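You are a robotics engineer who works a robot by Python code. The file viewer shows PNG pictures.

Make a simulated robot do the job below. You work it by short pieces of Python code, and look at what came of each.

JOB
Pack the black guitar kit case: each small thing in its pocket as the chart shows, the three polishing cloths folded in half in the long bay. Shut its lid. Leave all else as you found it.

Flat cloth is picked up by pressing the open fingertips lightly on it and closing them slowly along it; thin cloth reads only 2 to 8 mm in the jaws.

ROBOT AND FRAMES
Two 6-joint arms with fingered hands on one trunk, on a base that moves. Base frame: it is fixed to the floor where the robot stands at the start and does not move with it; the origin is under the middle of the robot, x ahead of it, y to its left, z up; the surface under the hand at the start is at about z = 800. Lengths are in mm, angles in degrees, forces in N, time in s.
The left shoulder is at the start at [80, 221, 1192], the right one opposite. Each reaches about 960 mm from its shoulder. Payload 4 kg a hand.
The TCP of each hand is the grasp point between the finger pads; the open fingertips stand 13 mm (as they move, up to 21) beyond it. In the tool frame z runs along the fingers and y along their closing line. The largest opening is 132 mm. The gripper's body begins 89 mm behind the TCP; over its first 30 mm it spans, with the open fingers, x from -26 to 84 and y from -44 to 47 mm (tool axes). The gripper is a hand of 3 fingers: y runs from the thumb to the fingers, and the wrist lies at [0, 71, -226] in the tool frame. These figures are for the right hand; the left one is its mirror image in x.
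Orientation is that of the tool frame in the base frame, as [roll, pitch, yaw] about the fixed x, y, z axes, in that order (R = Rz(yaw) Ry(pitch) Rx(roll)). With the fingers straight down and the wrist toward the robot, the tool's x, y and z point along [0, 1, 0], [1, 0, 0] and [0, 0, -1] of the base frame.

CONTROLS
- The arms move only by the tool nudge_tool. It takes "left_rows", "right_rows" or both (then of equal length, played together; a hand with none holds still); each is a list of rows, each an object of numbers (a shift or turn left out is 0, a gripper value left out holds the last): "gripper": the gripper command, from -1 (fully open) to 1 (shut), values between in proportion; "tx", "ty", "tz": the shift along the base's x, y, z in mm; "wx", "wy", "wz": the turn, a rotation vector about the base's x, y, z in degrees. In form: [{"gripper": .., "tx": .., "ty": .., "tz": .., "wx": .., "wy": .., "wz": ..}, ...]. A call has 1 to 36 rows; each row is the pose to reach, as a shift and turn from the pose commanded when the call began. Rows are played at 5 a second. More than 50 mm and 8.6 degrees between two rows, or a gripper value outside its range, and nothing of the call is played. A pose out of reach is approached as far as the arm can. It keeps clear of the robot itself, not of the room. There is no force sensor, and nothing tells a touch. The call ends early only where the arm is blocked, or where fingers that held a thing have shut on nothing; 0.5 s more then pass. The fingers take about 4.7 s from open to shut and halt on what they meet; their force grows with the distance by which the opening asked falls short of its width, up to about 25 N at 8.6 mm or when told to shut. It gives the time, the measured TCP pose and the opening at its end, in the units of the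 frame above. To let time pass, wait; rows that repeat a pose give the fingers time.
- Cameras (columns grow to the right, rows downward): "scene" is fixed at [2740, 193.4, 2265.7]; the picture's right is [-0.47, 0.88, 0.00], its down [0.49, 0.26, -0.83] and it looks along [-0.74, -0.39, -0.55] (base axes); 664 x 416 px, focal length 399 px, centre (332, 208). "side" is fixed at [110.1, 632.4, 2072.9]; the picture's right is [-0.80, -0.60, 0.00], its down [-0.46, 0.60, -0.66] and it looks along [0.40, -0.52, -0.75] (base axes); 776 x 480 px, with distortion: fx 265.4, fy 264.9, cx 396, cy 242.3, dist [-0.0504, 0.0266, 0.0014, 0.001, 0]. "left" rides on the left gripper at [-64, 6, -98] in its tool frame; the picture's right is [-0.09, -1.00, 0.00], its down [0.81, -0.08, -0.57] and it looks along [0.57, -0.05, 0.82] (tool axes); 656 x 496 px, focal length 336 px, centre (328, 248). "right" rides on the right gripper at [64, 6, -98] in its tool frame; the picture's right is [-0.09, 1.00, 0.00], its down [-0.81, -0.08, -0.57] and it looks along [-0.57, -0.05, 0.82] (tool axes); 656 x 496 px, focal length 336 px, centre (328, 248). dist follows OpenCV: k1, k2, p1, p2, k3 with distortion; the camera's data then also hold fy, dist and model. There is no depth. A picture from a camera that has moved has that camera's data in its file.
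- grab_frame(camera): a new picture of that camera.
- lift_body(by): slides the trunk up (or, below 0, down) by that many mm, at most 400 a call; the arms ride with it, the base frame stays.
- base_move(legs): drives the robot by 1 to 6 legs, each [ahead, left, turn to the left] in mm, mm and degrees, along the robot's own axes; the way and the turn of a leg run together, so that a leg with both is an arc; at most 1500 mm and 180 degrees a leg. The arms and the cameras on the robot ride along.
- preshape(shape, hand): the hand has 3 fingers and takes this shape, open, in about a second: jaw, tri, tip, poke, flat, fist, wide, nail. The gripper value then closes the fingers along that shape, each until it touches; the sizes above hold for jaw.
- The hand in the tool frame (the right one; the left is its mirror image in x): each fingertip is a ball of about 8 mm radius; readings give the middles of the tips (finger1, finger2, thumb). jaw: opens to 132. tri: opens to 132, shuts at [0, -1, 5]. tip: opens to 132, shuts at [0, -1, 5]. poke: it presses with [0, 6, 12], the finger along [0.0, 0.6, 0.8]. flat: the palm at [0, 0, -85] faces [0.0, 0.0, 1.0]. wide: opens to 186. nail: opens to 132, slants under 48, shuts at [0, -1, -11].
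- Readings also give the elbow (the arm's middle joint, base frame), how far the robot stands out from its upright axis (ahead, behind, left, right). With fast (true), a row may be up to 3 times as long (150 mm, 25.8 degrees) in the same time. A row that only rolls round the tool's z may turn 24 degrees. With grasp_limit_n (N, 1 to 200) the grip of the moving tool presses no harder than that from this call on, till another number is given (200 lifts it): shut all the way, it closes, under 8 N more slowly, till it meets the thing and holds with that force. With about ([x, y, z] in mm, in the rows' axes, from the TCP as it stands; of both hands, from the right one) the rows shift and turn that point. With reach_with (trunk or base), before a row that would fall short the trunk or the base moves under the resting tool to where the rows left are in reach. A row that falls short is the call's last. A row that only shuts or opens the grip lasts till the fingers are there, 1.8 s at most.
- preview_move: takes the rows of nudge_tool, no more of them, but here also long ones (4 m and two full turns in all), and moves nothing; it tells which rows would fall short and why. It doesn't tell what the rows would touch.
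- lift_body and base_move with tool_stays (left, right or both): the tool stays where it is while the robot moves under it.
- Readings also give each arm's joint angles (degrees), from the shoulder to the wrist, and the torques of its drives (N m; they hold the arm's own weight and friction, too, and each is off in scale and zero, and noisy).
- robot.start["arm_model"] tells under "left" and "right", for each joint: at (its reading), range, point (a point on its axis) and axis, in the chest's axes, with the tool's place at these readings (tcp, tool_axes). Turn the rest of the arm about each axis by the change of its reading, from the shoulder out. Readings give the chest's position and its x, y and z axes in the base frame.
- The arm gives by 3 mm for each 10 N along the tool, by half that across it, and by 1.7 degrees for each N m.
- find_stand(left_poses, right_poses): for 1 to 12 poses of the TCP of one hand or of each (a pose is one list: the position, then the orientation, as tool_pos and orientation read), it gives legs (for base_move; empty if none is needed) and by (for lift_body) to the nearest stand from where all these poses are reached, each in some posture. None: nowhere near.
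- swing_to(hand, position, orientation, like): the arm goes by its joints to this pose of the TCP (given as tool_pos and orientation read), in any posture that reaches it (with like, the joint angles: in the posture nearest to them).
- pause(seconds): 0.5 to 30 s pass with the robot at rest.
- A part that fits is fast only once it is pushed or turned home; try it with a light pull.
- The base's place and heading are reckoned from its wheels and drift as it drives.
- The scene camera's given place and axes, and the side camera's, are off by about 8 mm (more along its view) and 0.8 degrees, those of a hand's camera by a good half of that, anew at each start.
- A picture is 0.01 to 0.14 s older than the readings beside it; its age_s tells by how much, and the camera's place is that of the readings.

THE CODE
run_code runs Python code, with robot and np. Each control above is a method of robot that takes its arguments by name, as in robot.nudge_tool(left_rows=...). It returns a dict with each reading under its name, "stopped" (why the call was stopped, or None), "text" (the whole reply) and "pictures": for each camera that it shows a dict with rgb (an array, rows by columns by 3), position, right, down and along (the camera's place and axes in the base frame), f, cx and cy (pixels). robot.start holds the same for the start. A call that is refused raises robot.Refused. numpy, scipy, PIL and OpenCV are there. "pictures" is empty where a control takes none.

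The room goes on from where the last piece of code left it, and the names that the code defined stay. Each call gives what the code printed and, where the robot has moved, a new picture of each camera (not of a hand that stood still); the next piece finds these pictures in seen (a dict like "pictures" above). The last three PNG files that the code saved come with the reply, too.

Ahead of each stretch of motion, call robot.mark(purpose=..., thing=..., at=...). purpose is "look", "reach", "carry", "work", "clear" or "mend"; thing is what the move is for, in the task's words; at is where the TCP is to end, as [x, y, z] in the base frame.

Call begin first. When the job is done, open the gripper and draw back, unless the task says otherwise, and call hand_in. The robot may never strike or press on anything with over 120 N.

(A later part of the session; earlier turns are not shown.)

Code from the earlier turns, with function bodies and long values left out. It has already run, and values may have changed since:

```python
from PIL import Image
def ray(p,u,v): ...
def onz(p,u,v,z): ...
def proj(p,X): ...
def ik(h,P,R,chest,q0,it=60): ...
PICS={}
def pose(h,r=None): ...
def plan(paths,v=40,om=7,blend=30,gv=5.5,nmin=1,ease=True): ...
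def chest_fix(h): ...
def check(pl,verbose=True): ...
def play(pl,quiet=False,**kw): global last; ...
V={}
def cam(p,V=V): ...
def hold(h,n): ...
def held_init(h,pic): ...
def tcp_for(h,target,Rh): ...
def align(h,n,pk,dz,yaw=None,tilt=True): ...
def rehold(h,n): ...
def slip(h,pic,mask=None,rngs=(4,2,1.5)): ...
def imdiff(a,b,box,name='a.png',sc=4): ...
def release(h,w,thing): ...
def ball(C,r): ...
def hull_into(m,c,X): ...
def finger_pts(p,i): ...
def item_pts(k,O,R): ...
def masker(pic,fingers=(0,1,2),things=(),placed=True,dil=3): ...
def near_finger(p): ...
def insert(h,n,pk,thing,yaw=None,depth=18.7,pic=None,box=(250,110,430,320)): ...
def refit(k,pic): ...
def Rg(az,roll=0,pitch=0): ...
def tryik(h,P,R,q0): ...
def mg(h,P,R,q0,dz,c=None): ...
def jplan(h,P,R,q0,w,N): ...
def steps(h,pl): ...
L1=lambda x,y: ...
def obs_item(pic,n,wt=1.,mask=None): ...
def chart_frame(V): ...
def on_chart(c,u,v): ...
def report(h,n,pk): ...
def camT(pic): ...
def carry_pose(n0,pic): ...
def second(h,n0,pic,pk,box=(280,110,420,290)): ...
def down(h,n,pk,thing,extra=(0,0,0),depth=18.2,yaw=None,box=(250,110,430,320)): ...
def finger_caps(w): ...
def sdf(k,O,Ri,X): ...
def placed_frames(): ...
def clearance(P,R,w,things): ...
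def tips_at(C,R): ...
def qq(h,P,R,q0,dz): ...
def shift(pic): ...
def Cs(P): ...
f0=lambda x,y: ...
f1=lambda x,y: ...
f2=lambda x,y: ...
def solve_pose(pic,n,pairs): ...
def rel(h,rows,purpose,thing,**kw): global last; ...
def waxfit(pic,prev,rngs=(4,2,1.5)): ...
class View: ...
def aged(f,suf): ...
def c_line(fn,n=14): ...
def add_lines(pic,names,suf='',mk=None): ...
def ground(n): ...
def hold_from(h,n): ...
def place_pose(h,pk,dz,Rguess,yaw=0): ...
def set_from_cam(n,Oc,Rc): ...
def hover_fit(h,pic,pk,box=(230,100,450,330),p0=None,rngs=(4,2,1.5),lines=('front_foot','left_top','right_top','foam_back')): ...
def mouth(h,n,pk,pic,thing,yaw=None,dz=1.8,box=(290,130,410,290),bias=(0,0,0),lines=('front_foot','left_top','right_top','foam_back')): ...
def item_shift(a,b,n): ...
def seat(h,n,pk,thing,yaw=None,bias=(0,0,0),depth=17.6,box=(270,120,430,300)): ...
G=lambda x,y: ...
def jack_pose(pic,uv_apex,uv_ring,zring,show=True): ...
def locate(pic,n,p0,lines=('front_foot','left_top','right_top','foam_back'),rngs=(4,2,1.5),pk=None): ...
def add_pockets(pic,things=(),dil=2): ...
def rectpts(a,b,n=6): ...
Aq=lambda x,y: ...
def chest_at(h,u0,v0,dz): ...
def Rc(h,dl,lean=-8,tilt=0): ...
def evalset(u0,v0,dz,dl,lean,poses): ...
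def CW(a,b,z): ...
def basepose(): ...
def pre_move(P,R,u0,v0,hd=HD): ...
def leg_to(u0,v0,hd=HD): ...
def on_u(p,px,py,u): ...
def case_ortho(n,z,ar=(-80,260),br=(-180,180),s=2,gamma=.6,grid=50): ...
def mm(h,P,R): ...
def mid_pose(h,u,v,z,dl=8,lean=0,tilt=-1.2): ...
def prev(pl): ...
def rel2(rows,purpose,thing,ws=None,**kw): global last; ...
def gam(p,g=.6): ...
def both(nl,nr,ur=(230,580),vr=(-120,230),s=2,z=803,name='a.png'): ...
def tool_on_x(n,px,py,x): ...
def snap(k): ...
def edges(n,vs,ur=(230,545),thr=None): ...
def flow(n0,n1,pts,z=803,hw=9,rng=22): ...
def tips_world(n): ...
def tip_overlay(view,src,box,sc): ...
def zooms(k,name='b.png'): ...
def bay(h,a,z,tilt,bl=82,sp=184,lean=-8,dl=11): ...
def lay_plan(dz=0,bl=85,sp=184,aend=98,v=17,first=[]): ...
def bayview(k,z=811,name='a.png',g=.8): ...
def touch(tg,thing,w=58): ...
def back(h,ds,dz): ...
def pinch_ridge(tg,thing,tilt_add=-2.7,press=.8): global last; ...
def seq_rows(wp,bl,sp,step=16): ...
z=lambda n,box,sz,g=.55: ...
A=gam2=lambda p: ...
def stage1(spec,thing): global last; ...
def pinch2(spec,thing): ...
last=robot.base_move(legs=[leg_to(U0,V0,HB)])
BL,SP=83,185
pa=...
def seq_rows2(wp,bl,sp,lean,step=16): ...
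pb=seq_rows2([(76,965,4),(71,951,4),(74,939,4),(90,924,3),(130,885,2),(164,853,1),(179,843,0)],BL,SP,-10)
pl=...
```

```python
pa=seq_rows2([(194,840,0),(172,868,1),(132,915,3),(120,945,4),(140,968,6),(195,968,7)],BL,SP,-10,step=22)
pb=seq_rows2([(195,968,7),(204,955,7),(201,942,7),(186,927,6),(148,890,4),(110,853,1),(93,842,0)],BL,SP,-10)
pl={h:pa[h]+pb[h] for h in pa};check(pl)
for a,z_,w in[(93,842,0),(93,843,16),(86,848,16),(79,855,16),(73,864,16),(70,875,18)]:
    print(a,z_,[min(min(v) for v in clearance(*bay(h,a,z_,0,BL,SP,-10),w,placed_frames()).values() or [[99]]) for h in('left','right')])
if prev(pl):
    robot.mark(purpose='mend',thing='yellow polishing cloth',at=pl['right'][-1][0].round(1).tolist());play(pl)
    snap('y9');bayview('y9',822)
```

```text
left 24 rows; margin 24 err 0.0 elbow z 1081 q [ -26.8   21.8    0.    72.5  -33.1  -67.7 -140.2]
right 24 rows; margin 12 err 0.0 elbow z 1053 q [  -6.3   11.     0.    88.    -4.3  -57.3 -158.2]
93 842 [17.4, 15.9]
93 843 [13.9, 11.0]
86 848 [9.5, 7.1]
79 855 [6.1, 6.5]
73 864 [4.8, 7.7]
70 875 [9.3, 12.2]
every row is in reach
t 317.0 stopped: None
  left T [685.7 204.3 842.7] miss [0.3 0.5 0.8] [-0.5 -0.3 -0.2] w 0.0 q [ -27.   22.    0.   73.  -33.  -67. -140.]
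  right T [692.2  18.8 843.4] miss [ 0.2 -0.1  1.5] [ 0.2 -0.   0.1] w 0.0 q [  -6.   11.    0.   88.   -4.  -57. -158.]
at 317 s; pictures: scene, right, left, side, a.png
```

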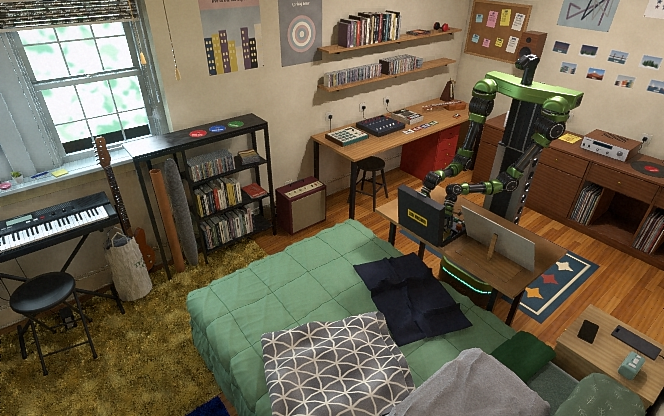

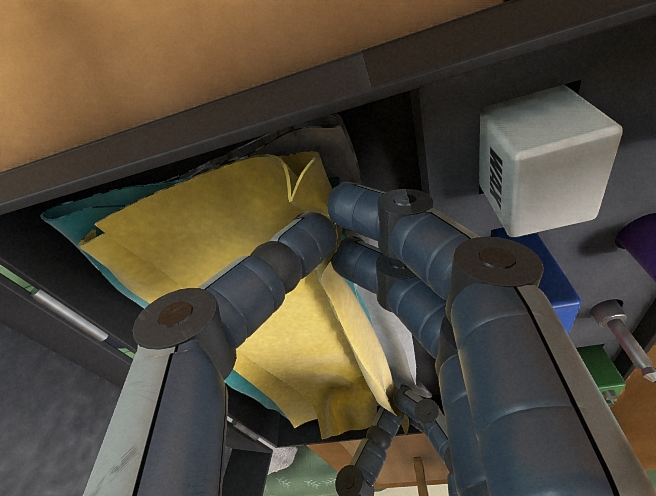

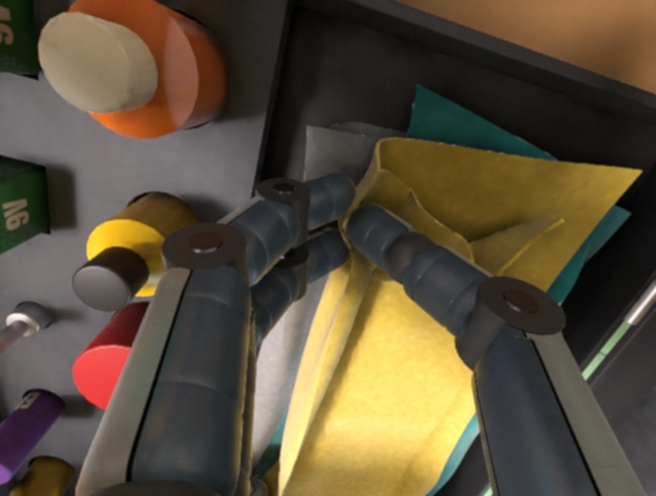

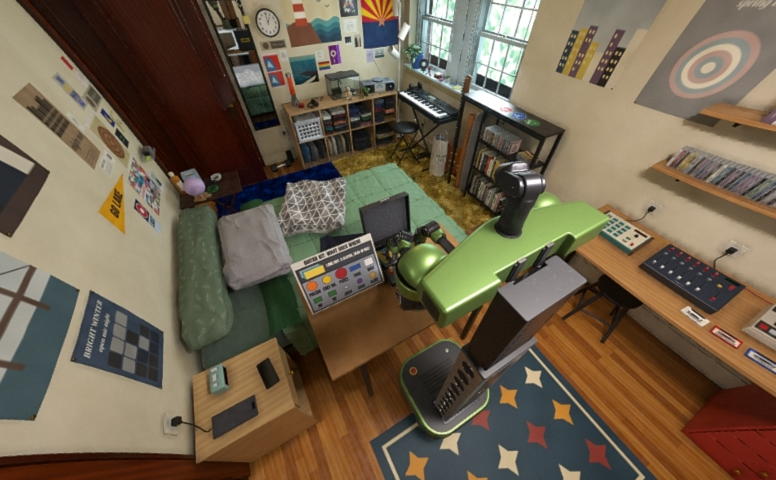

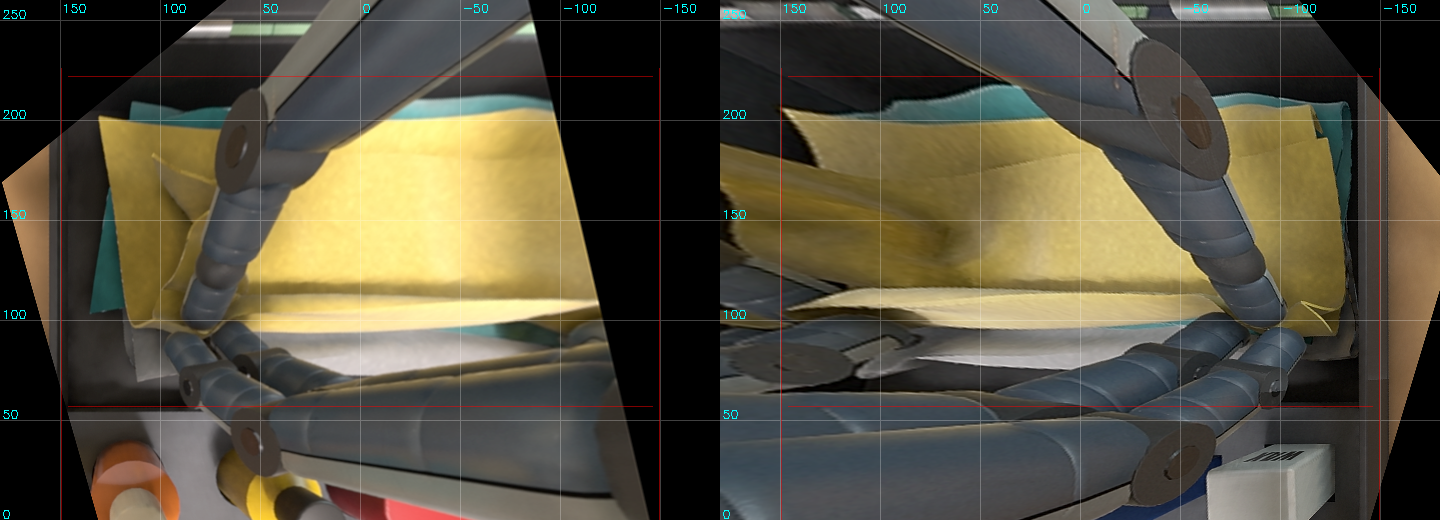

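```python
Image.fromarray(np.hstack([z('Ly9',(330,110,656,330),(1141,770),.7),z('Ry9',(250,340,430,470),(1066,770),.7)])).save('a.png')
cl,cr=cam(PICS['Ly9']),cam(PICS['Ry9'])
for nm,a in dict(corner=(563,220),mid=(470,245),near=(410,192),apex=(380,170)).items():
    print(nm,[(zz,Cs(onz(cl,*a,zz)).round()[:2].tolist(),proj(cr,onz(cl,*a,zz)).round().tolist()) for zz in(825,835,845,855)])
```

```text
corner [(825, [181.0, 104.0], [303.0, 413.0]), (835, [172.0, 106.0], [313.0, 425.0]), (845, [163.0, 108.0], [323.0, 437.0]), (855, [155.0, 109.0], [334.0, 451.0])]
mid [(825, [148.0, 84.0], [332.0, 400.0]), (835, [142.0, 87.0], [341.0, 413.0]), (845, [136.0, 90.0], [351.0, 427.0]), (855, [130.0, 94.0], [360.0, 442.0])]
near [(825, [115.0, 99.0], [377.0, 401.0]), (835, [111.0, 101.0], [383.0, 415.0]), (845, [108.0, 103.0], [390.0, 429.0]), (855, [104.0, 105.0], [396.0, 443.0])]
apex [(825, [100.0, 104.0], [395.0, 401.0]), (835, [98.0, 105.0], [401.0, 415.0]), (845, [96.0, 107.0], [406.0, 429.0]), (855, [93.0, 109.0], [412.0, 443.0])]
at 317 s; pictures: none, as the robot has not moved
```

```python
seq=[(93,842.5,11),(93,843,15),(93,843,16),(92,844,16),(87,848,16),(81,855,16),(76,864,16),(74,877,17),(78,900,20),(84,922,24)]
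pl={h:[bay(h,a,z_,0,BL,SP,-10)+(w,) for a,z_,w in seq] for h in('left','right')};check(pl)
if prev(pl):
    robot.mark(purpose='clear',thing='yellow polishing cloth',at=pl['right'][-1][0].round(1).tolist());play(pl)
    snap('y10');bayview('y10',822)
```

```text
left 10 rows; margin 25 err 0.0 elbow z 1073 q [ -27.2   21.6    0.    86.2  -31.1  -79.5 -147.4]
right 10 rows; margin 13 err 0.0 elbow z 1050 q [  -6.6   11.5    0.   100.7   -4.2  -70.5 -159.1]
every row is in reach
t 319.9 stopped: None
  left T [676.4 203.8 922.6] miss [-0.1  0.6  0.7] [0.  0.1 0.3] w 23.0 q [ -27.   22.    0.   86.  -31.  -80. -147.]
  right T [682.8  17.6 921.9] miss [-0.6 -0.6  0. ] [ 0.2 -0.   0.1] w 25.5 q [  -6.   11.    0.  101.   -4.  -70. -159.]
at 320 s; pictures: scene, right, left, side, a.png
```

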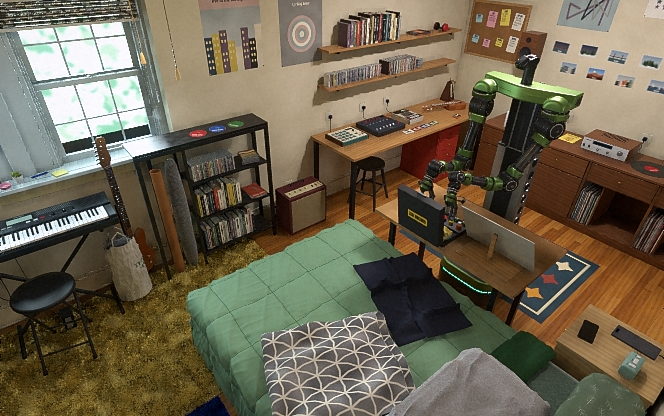

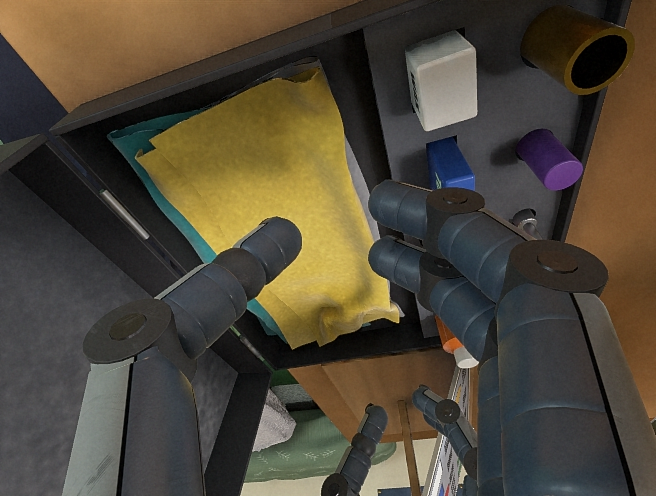

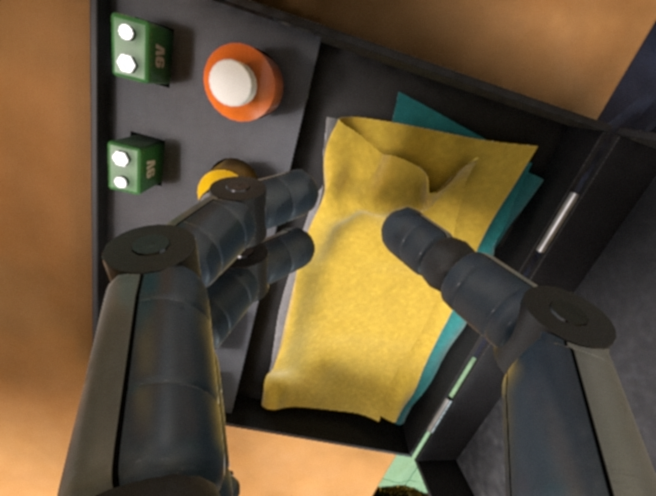

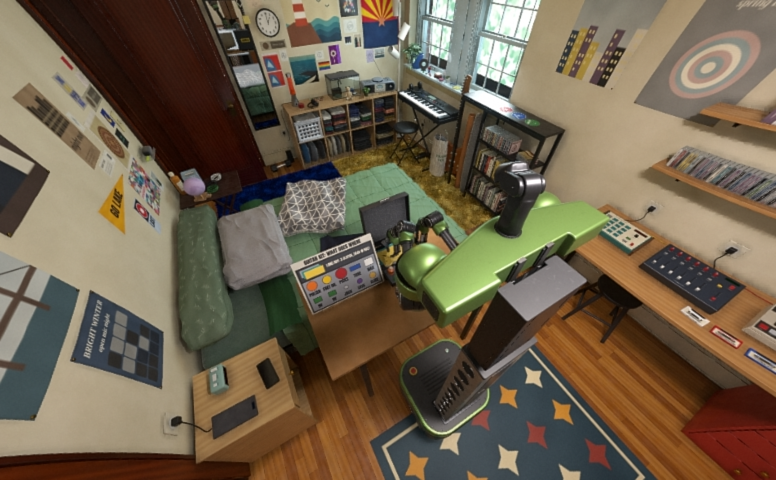

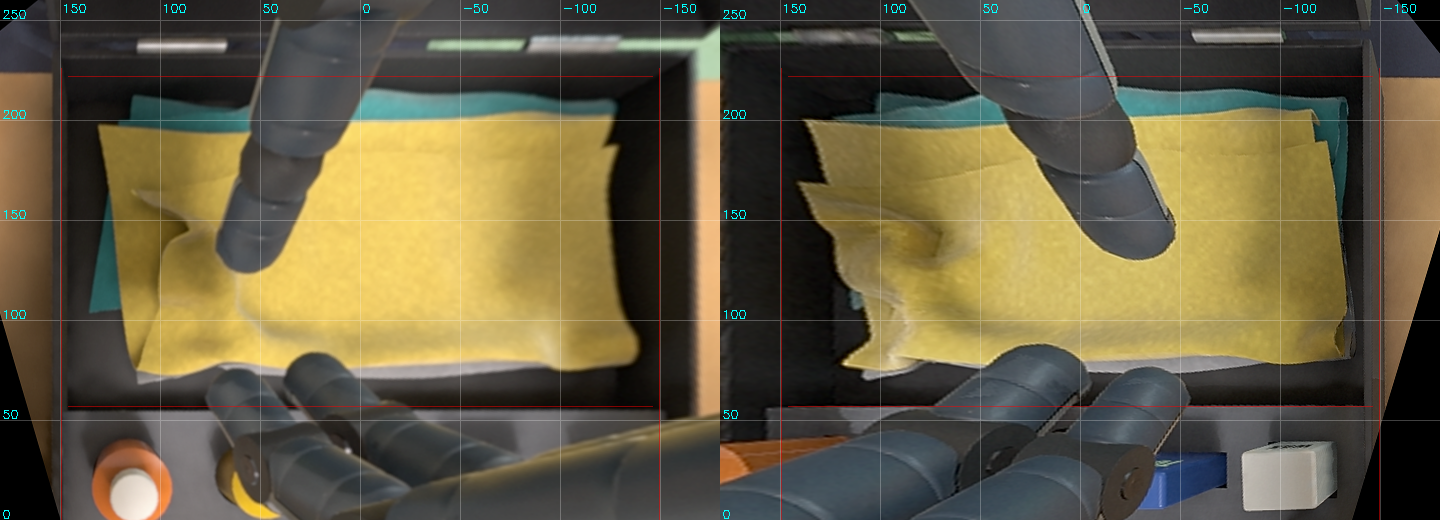

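```python
Image.fromarray(np.hstack([z('Ly10',(310,90,560,260),(1000,680),.8),z('Ry10',(260,270,420,379),(1000,680),.8)])).save('a.png')
cl,cr=cam(PICS['Ly10']),cam(PICS['Ry10'])
for nm,a in dict(corner=(477,157),crest=(430,191),e1=(425,175),e2=(385,153),fold=(340,118),botcorner=(538,145)).items():
    print(nm,[(zz,Cs(onz(cl,*a,zz)).round()[:2].tolist(),((proj(cr,onz(cl,*a,zz))-[260,270])*6.25+[1000,0]).round().tolist()) for zz in(820,828,836,844)])
```

```text
corner [(820, [166.0, 114.0], [1341.0, 390.0]), (828, [162.0, 115.0], [1364.0, 430.0]), (836, [158.0, 115.0], [1387.0, 472.0]), (844, [154.0, 116.0], [1410.0, 515.0])]
crest [(820, [146.0, 86.0], [1403.0, 281.0]), (828, [143.0, 88.0], [1426.0, 326.0]), (836, [140.0, 89.0], [1449.0, 373.0]), (844, [137.0, 90.0], [1472.0, 421.0])]
e1 [(820, [139.0, 95.0], [1463.0, 303.0]), (828, [136.0, 96.0], [1484.0, 347.0]), (836, [133.0, 97.0], [1505.0, 392.0]), (844, [130.0, 98.0], [1527.0, 439.0])]
e2 [(820, [109.0, 101.0], [1651.0, 291.0]), (828, [107.0, 102.0], [1667.0, 336.0]), (836, [106.0, 103.0], [1685.0, 382.0]), (844, [104.0, 103.0], [1702.0, 429.0])]
fold [(820, [76.0, 112.0], [1867.0, 295.0]), (828, [76.0, 113.0], [1879.0, 340.0]), (836, [75.0, 113.0], [1891.0, 385.0]), (844, [75.0, 114.0], [1904.0, 433.0])]
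botcorner [(820, [199.0, 132.0], [1194.0, 468.0]), (828, [194.0, 131.0], [1218.0, 504.0]), (836, [189.0, 131.0], [1243.0, 542.0]), (844, [183.0, 131.0], [1269.0, 582.0])]
at 320 s; pictures: a.png
```

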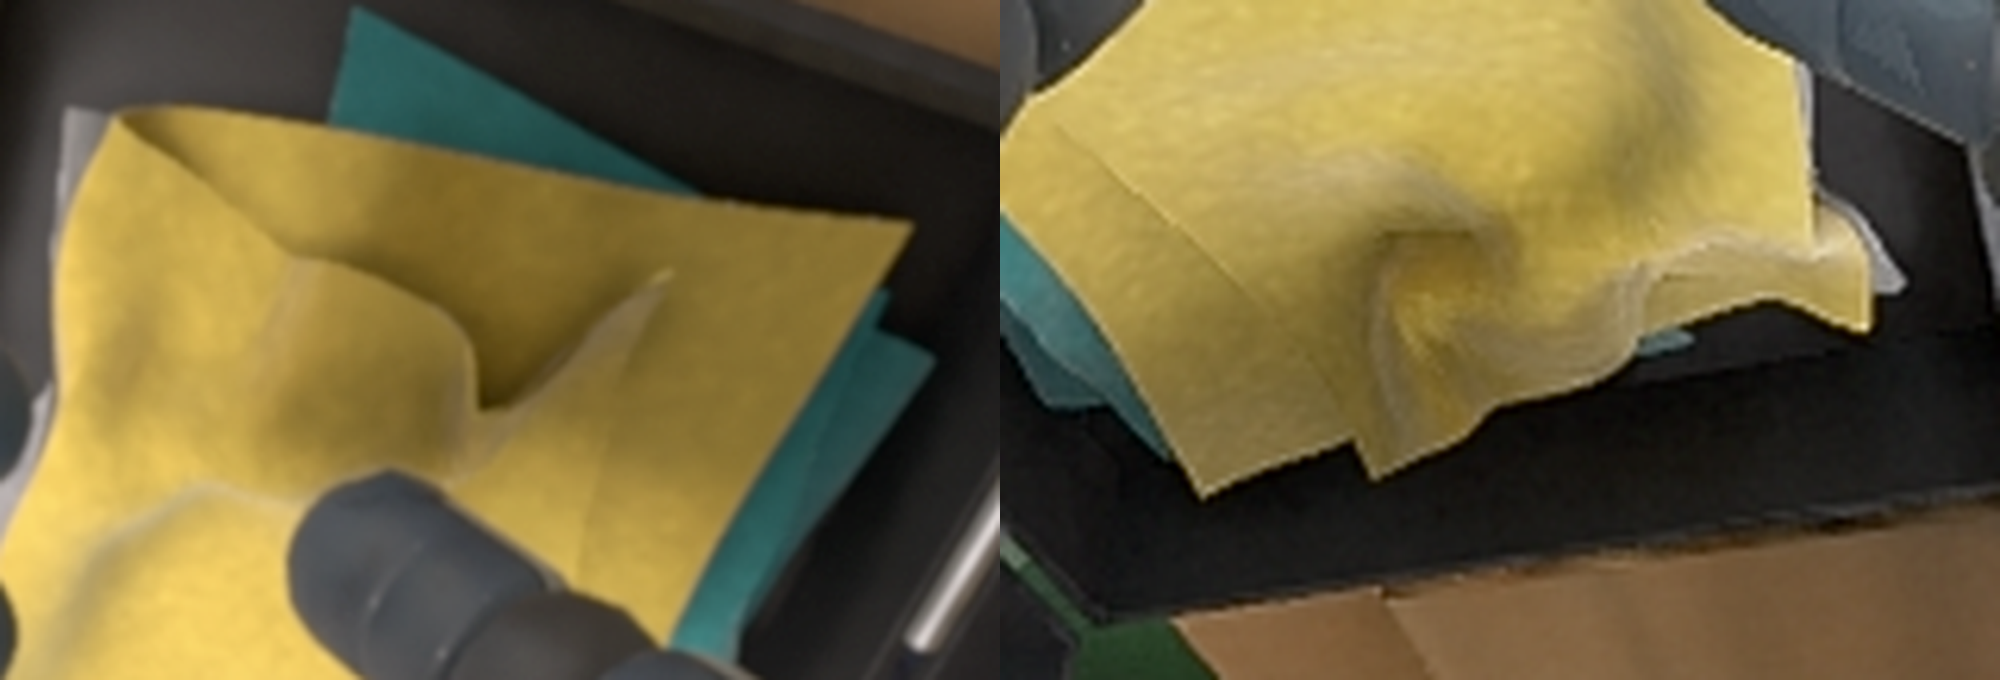

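```python
def avg(camn,n=8):
    acc=0
    for i in range(n):
        p=robot.grab_frame(camera=camn)['pictures'][camn];acc=acc+p['rgb'].astype(np.float32)
    p=dict(p);p['rgb']=(acc/n).round().astype(np.uint8);p['cam']=camn;return p
PICS['sc_l']=avg('scene');PICS['s_l']=avg('side')
g6=lambda p,g=.6:(255*(p['rgb']/255.)**g).astype(np.uint8)
Image.fromarray(np.hstack([np.array(Image.fromarray(g6(PICS['sc_c0'])).crop((388,175,468,255)).resize((960,960),Image.LANCZOS)),np.array(Image.fromarray(g6(PICS['s_y0'])).crop((350,183,430,263)).resize((960,960),Image.LANCZOS))])).save('a.png')
# which hand-camera pictures show the lid's top edge or the case's front wall?
Xl=CW(290,0,1108);Xf=CW(-52,0,825)
for n,p in PICS.items():
    if p.get('cam') in('left','right'):
        o=[]
        for X in(Xl,Xf):
            if (X-p['position'])@p['along']>30:
                uv=proj(p,X);o.append(uv.round().tolist() if 0<uv[0]<656 and 0<uv[1]<496 else None)
            else:o.append(None)
        if o[0]: print(n,'lid',o[0],round(np.linalg.norm(Xl-p['position'])))
```

```text
at 320 s; pictures: a.png
```

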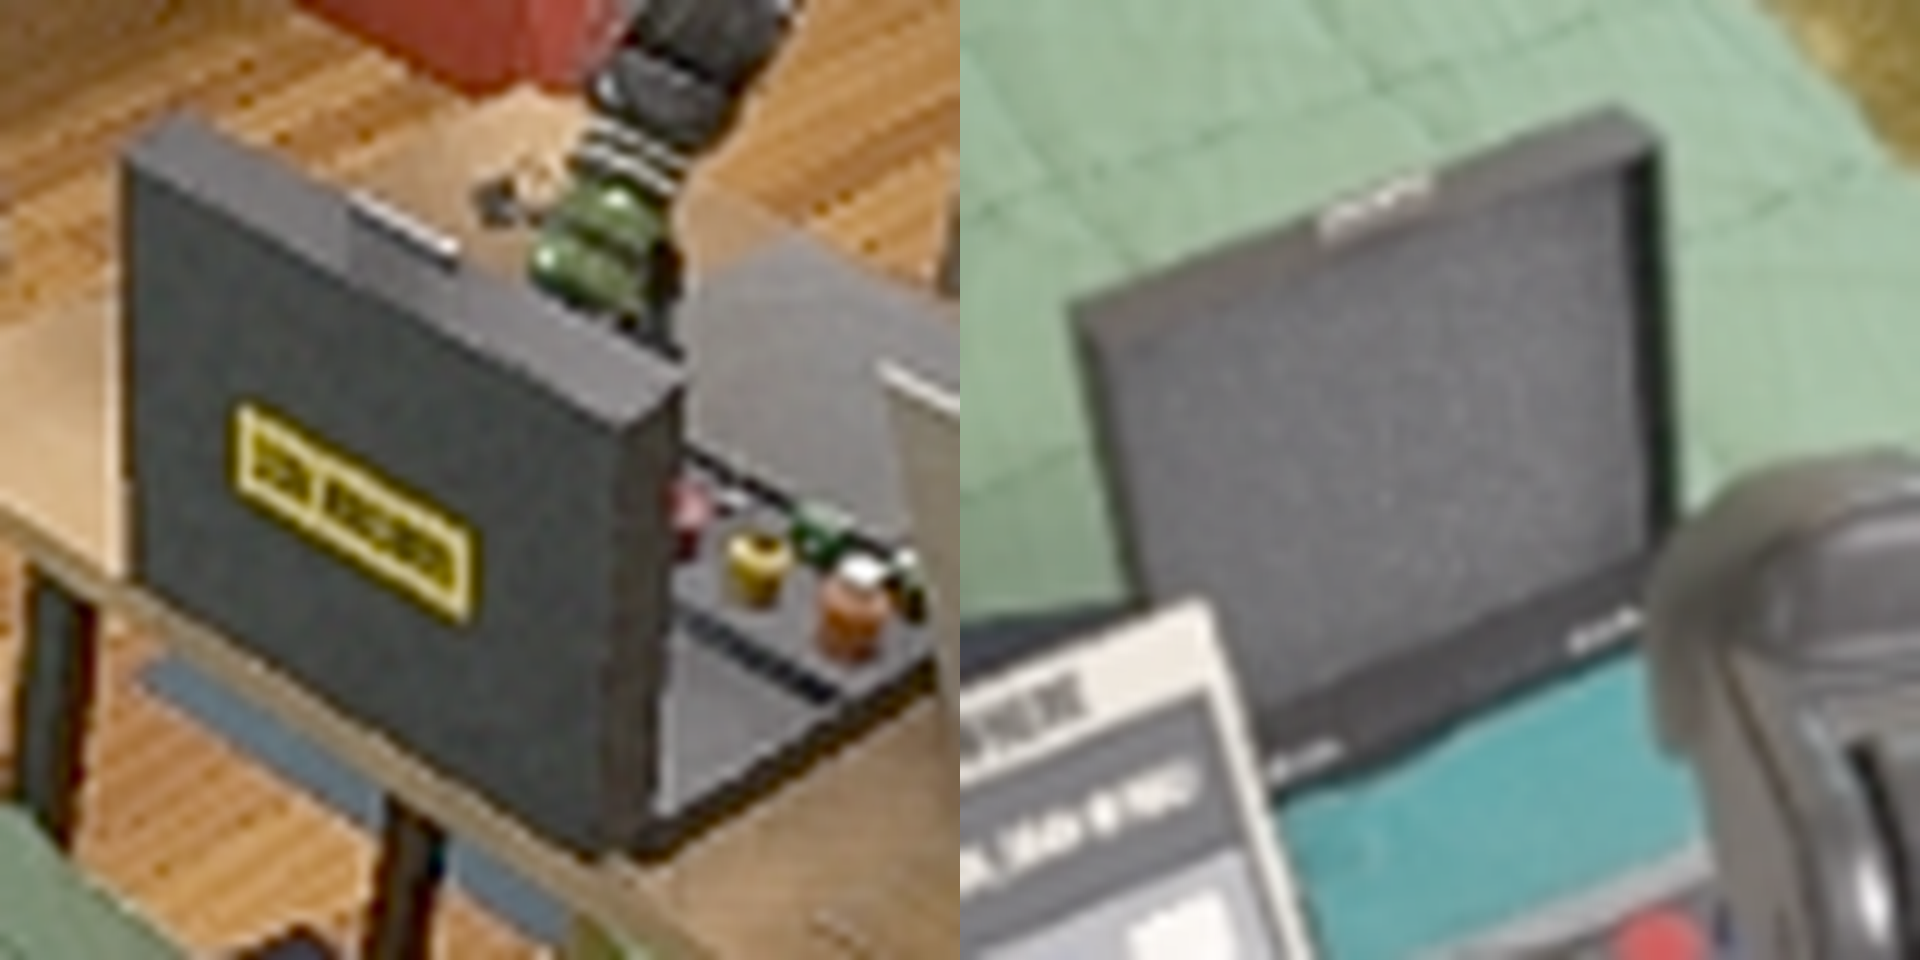

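```python
HA,HZ,RT=228.,836.,292.
def tabpt(th,r=RT,n=5): 
    t=np.radians(th);return HA-r*np.cos(t)+n*np.sin(t),HZ+r*np.sin(t)+n*np.cos(t)
HD=-24+V['cth'];print(HD)
def Rl(tilt,dl=0,lean=0): return Rc('right',dl,lean,tilt)
def arc_eval(t0,t1,dl,lean,dz):
    c=chest_fix('right');c=(c[0]+[0,0,dz],c[1]);q=np.array(last['right_joint angles'],float);out=[]
    for th in(100,80,60,40,20,0):
        a,zz=tabpt(th);t=t1+(t0-t1)*th/100
        q,e=ik('right',CW(a,0,zz),Rl(t,dl,lean),c,q,100);out.append(q.round().astype(int)[[3,4,5,6]].tolist() if e<1 else '-')
    return out
for t0,t1 in[(20,40),(20,55)]:
    for dl,lean in[(0,0),(0,-12),(5,-20),(0,12)]:
        for dz in(0,-150):
            print(t0,t1,dl,lean,dz,arc_eval(t0,t1,dl,lean,dz))
```

```text
-21.840449398818617
20 40 0 0 0 [[78, -17, -63, -164], [104, -20, -70, -164], [121, -27, -69, -159], [127, -39, -58, -146], [120, -59, -48, -120], [102, -84, -45, -89]]
20 40 0 0 -150 [[80, -15, -78, -168], [107, -19, -88, -170], [127, -25, -91, -170], [139, -33, -82, -164], [139, -45, -66, -147], [128, -63, -53, -121]]
20 40 0 -12 0 [[81, -2, -61, -165], [107, -6, -68, -164], [124, -11, -64, -160], [129, -21, -49, -151], [122, -45, -32, -125], [104, -89, -27, -78]]
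20 40 0 -12 -150 [[83, -2, -77, -166], [110, -5, -87, -165], [130, -10, -89, -165], [143, -16, -78, -161], [143, -28, -56, -149], [131, -50, -36, -123]]
20 40 5 -20 0 [[82, 3, -58, -160], [108, 0, -64, -158], [124, -5, -60, -155], [130, -14, -43, -148], [122, -40, -24, -121], [103, -103, -19, -56]]
20 40 5 -20 -150 [[86, 2, -75, -159], [111, 0, -84, -158], [132, -4, -86, -158], [144, -10, -74, -155], [143, -21, -49, -144], [130, -46, -27, -117]]
20 40 0 12 0 [[73, -31, -64, -162], [99, -34, -72, -164], [116, -41, -72, -159], [121, -53, -67, -145], [115, -68, -62, -122], [97, -84, -60, -96]]
20 40 0 12 -150 [[75, -28, -78, -170], '-', '-', [134, -48, -85, -166], [134, -59, -74, -148], [123, -72, -66, -124]]
20 55 0 0 0 [[78, -17, -63, -164], [105, -22, -67, -163], [122, -31, -61, -156], [126, -51, -49, -135], [115, -84, -45, -98], [92, -111, -54, -64]]
20 55 0 0 -150 [[80, -15, -78, -168], [109, -20, -85, -170], [129, -27, -84, -169], [140, -39, -70, -159], [137, -62, -54, -131], [121, -92, -50, -95]]
20 55 0 -12 0 [[81, -2, -61, -165], [108, -6, -64, -164], [125, -14, -56, -159], [128, -32, -37, -142], [117, -84, -27, -89], [95, -127, -40, -43]]
20 55 0 -12 -150 [[83, -2, -77, -166], [112, -6, -84, -166], [133, -11, -82, -165], [144, -21, -64, -159], [140, -45, -39, -134], [124, -94, -31, -82]]
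20 55 5 -20 0 [[82, 3, -58, -160], [109, -1, -61, -158], [125, -7, -51, -155], [128, -23, -30, -140], [117, -94, -18, -70], [93, -141, -36, -21]]
20 55 5 -20 -150 [[86, 2, -75, -159], [113, -1, -81, -159], [134, -5, -78, -158], [145, -14, -59, -154], [140, -38, -31, -130], [123, -106, -23, -61]]
20 55 0 12 0 [[73, -31, -64, -162], [101, -36, -70, -162], [117, -46, -66, -155], [120, -64, -60, -134], [110, -86, -61, -104], [87, -104, -68, -77]]
20 55 0 12 -150 [[75, -28, -78, -170], '-', [124, -42, -84, -172], [135, -54, -75, -160], [132, -73, -66, -133], [116, -93, -65, -103]]
at 320 s; pictures: none, as the robot has not moved
```

```python
def Lp(a,b,z_,w=22,lean=-9,t=0):
    R=Rc('left',11,lean,t);return CW(a,b,z_)-R@[0,0,9]-[0,0,9],R,w
L=[Lp(92,76,905),Lp(102,66,880),Lp(109,60,858),Lp(113,58,846),Lp(121,65,843.5),Lp(133,75,843),Lp(145,85,843),Lp(157,95,843),Lp(166,103,844),Lp(170,105,850),Lp(168,102,870),Lp(162,94,900),Lp(150,84,925)]
P0,R0=pose('right')
pr=plan({'right':[(CW(110,-112,1060),Rl(8,8,-5),30),(CW(215,-112,1195),Rl(20,4,-5),40)]},v=32,nmin=len(L))['right']
idx=np.round(np.linspace(0,len(pr)-1,len(L))).astype(int);print(len(pr))
pl={'left':L,'right':[pr[i] for i in idx]};check(pl)
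print([Cs(r[0]).round().tolist() for r in pl['right']])
if prev(pl):
    robot.mark(purpose='work',thing='yellow polishing cloth',at=L[8][0].round(1).tolist());play(pl)
    snap('y11');bayview('y11',824)
```

```text
13
left 13 rows; margin 25 err 0.0 elbow z 1083 q [ -23.8   31.     0.    72.1  -29.5  -73.4 -147.1]
right 13 rows; margin 2 err 0.0 elbow z 1056 q [  -6.    38.     0.   103.7   -3.8  -80.6 -170.5]
[[86.0, -105.0, 934.0], [90.0, -106.0, 957.0], [95.0, -108.0, 984.0], [101.0, -109.0, 1011.0], [106.0, -111.0, 1038.0], [116.0, -112.0, 1064.0], [131.0, -112.0, 1087.0], [148.0, -112.0, 1109.0], [165.0, -112.0, 1130.0], [181.0, -112.0, 1152.0], [198.0, -112.0, 1173.0], [210.0, -112.0, 1189.0], [215.0, -112.0, 1195.0]]
every row is in reach
t 323.0 stopped: None
  left T [742.1 206.5 924.1] miss [-0.6 -0.2 -0.8] [ 0.1 -0.1 -0.1] w 21.5 q [ -24.   31.    0.   72.  -30.  -73. -147.]
  right T [ 815.5   15.2 1194.9] miss [ 1.  -0.1 -0.1] [ 0.1  0.  -0.3] w 39.5 q [  -6.   38.    0.  104.   -4.  -81. -170.]
at 323 s; pictures: scene, right, left, side, a.png
```

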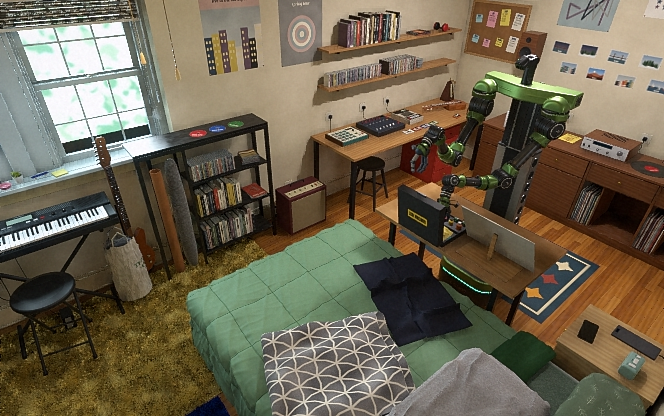

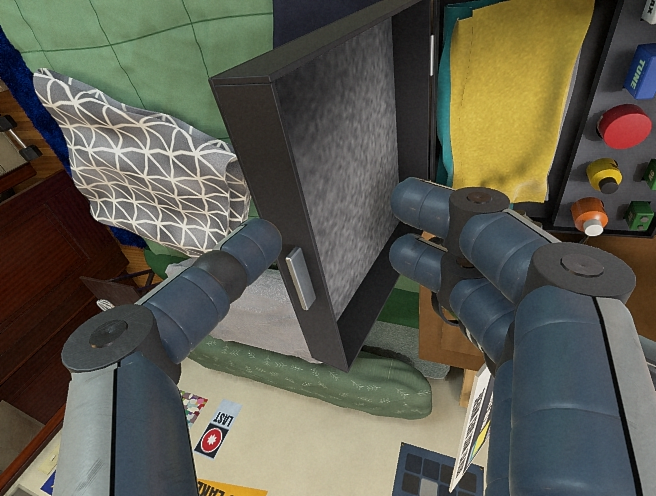

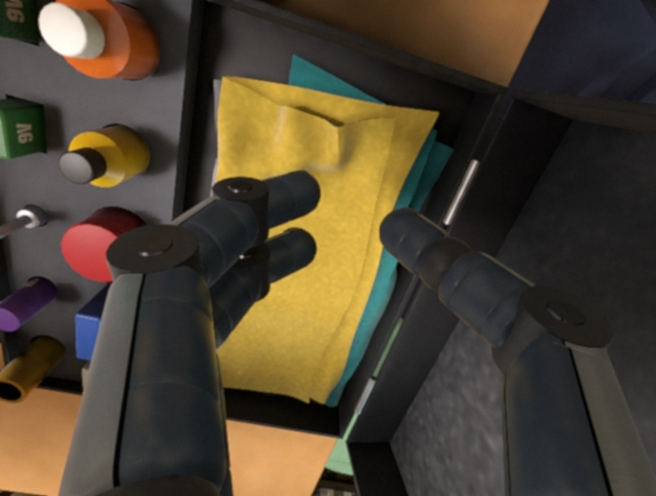

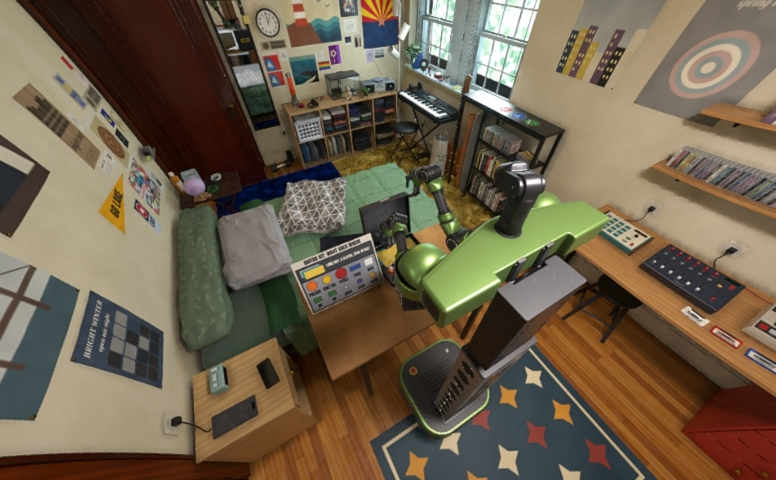

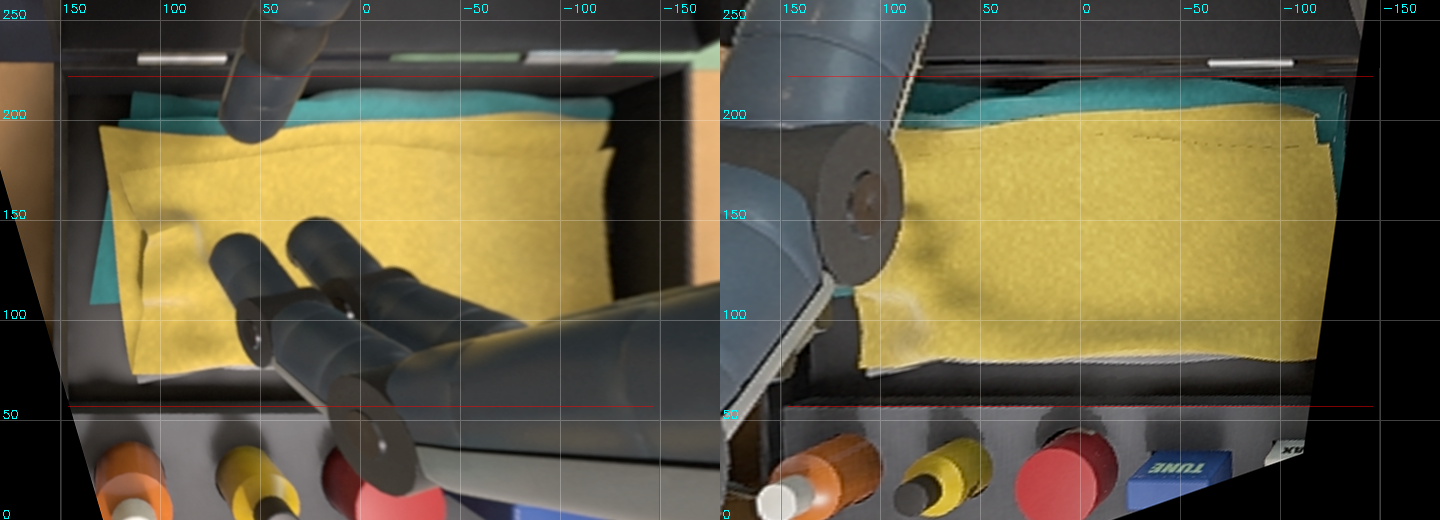

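```python
Image.fromarray(np.hstack([z('Ry11',(195,50,315,130),(840,560),.6),z('Ry11',(260,235,380,385),(448,560),.6),z('Ry11',(275,238,335,318),(420,560),.6)])).save('a.png')
def on_b(p,px,py,b):
    o,d=ray(p,px,py);o2=Cs(o);d2=Cs(o+d)-o2;return (o2+d2*(b-o2[1])/d2[1]).round(1)
c=cam(PICS['Ry11'])
print(on_b(c,209,78,-149.4),on_b(c,268,83,-149.4),on_b(c,346,371,149.4),Cs(c['position']))
```

```text
[ 316.1 -149.4 1109.5] [ 265.8 -149.4 1131.4] [ 277.2  149.4 1110.4] [ 175.7 -186.2 1278.2]
at 323 s; pictures: a.png
```

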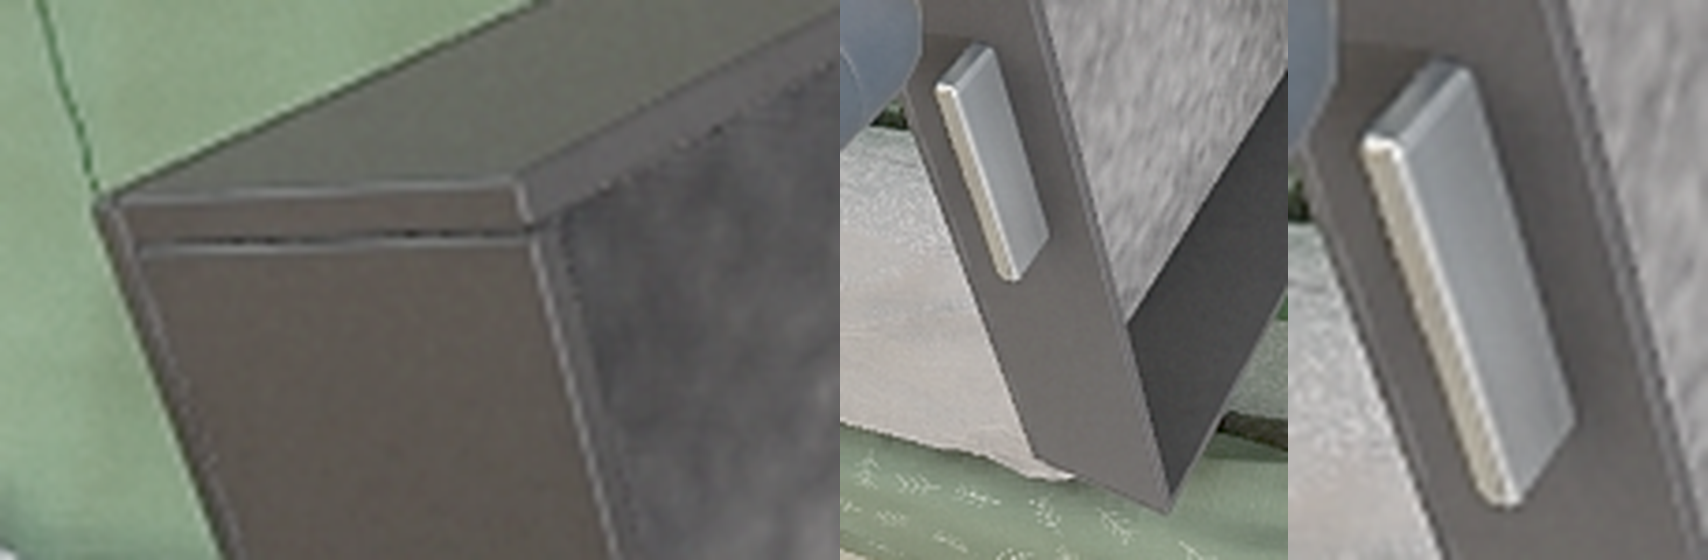

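```python
import inspect
p=cam(PICS['Ry11'])
for nm,(px,py),b in [('near edge1',(286,259),-30),('near edge2',(291,260),-30),('near root1',(296,247),-30),('near root2',(301,249),-30),('far e1',(304,309),30),('far e2',(308,309),30),('far root',(316,298),30)]:
    print(nm,on_b(p,px,py,b))
print(HA,HZ,RT)
z('Ry11',(230,150,430,350),900,1.0) if False else None
```

```text
near edge1 [ 292.1  -30.  1127.4]
near edge2 [ 287.8  -30.  1127.8]
near root1 [ 290.1  -30.  1113.7]
near root2 [ 285.2  -30.  1115.3]
far e1 [ 292.9   30.  1125.2]
far e2 [ 289.4   30.  1124.4]
far root [ 287.1   30.  1111.6]
228.0 836.0 292.0
at 323 s; pictures: none, as the robot has not moved
```

```python
from PIL import Image, ImageDraw
PICS['Rn']=avg('right',8); PICS['Rn']['name']='Rn'
print(PICS['Ry11'].keys())
Image.fromarray(gam(PICS['Rn'],.55)['rgb']).resize((1312,992),Image.LANCZOS).save('a.png')
Image.fromarray(z('Rn',(240,200,400,360),(960,960))).save('b.png')
s=avg('side',8);Image.fromarray(s['rgb']).resize((1552,960),Image.LANCZOS).save('c.png')
```

```text
dict_keys(['position', 'right', 'down', 'along', 'f', 'cx', 'cy', 'age_s', 'rgb', 'cam', 'tcp', 'R', 'tips', 'w', 'name', 'lab'])
at 323 s; pictures: a.png, b.png, c.png
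```

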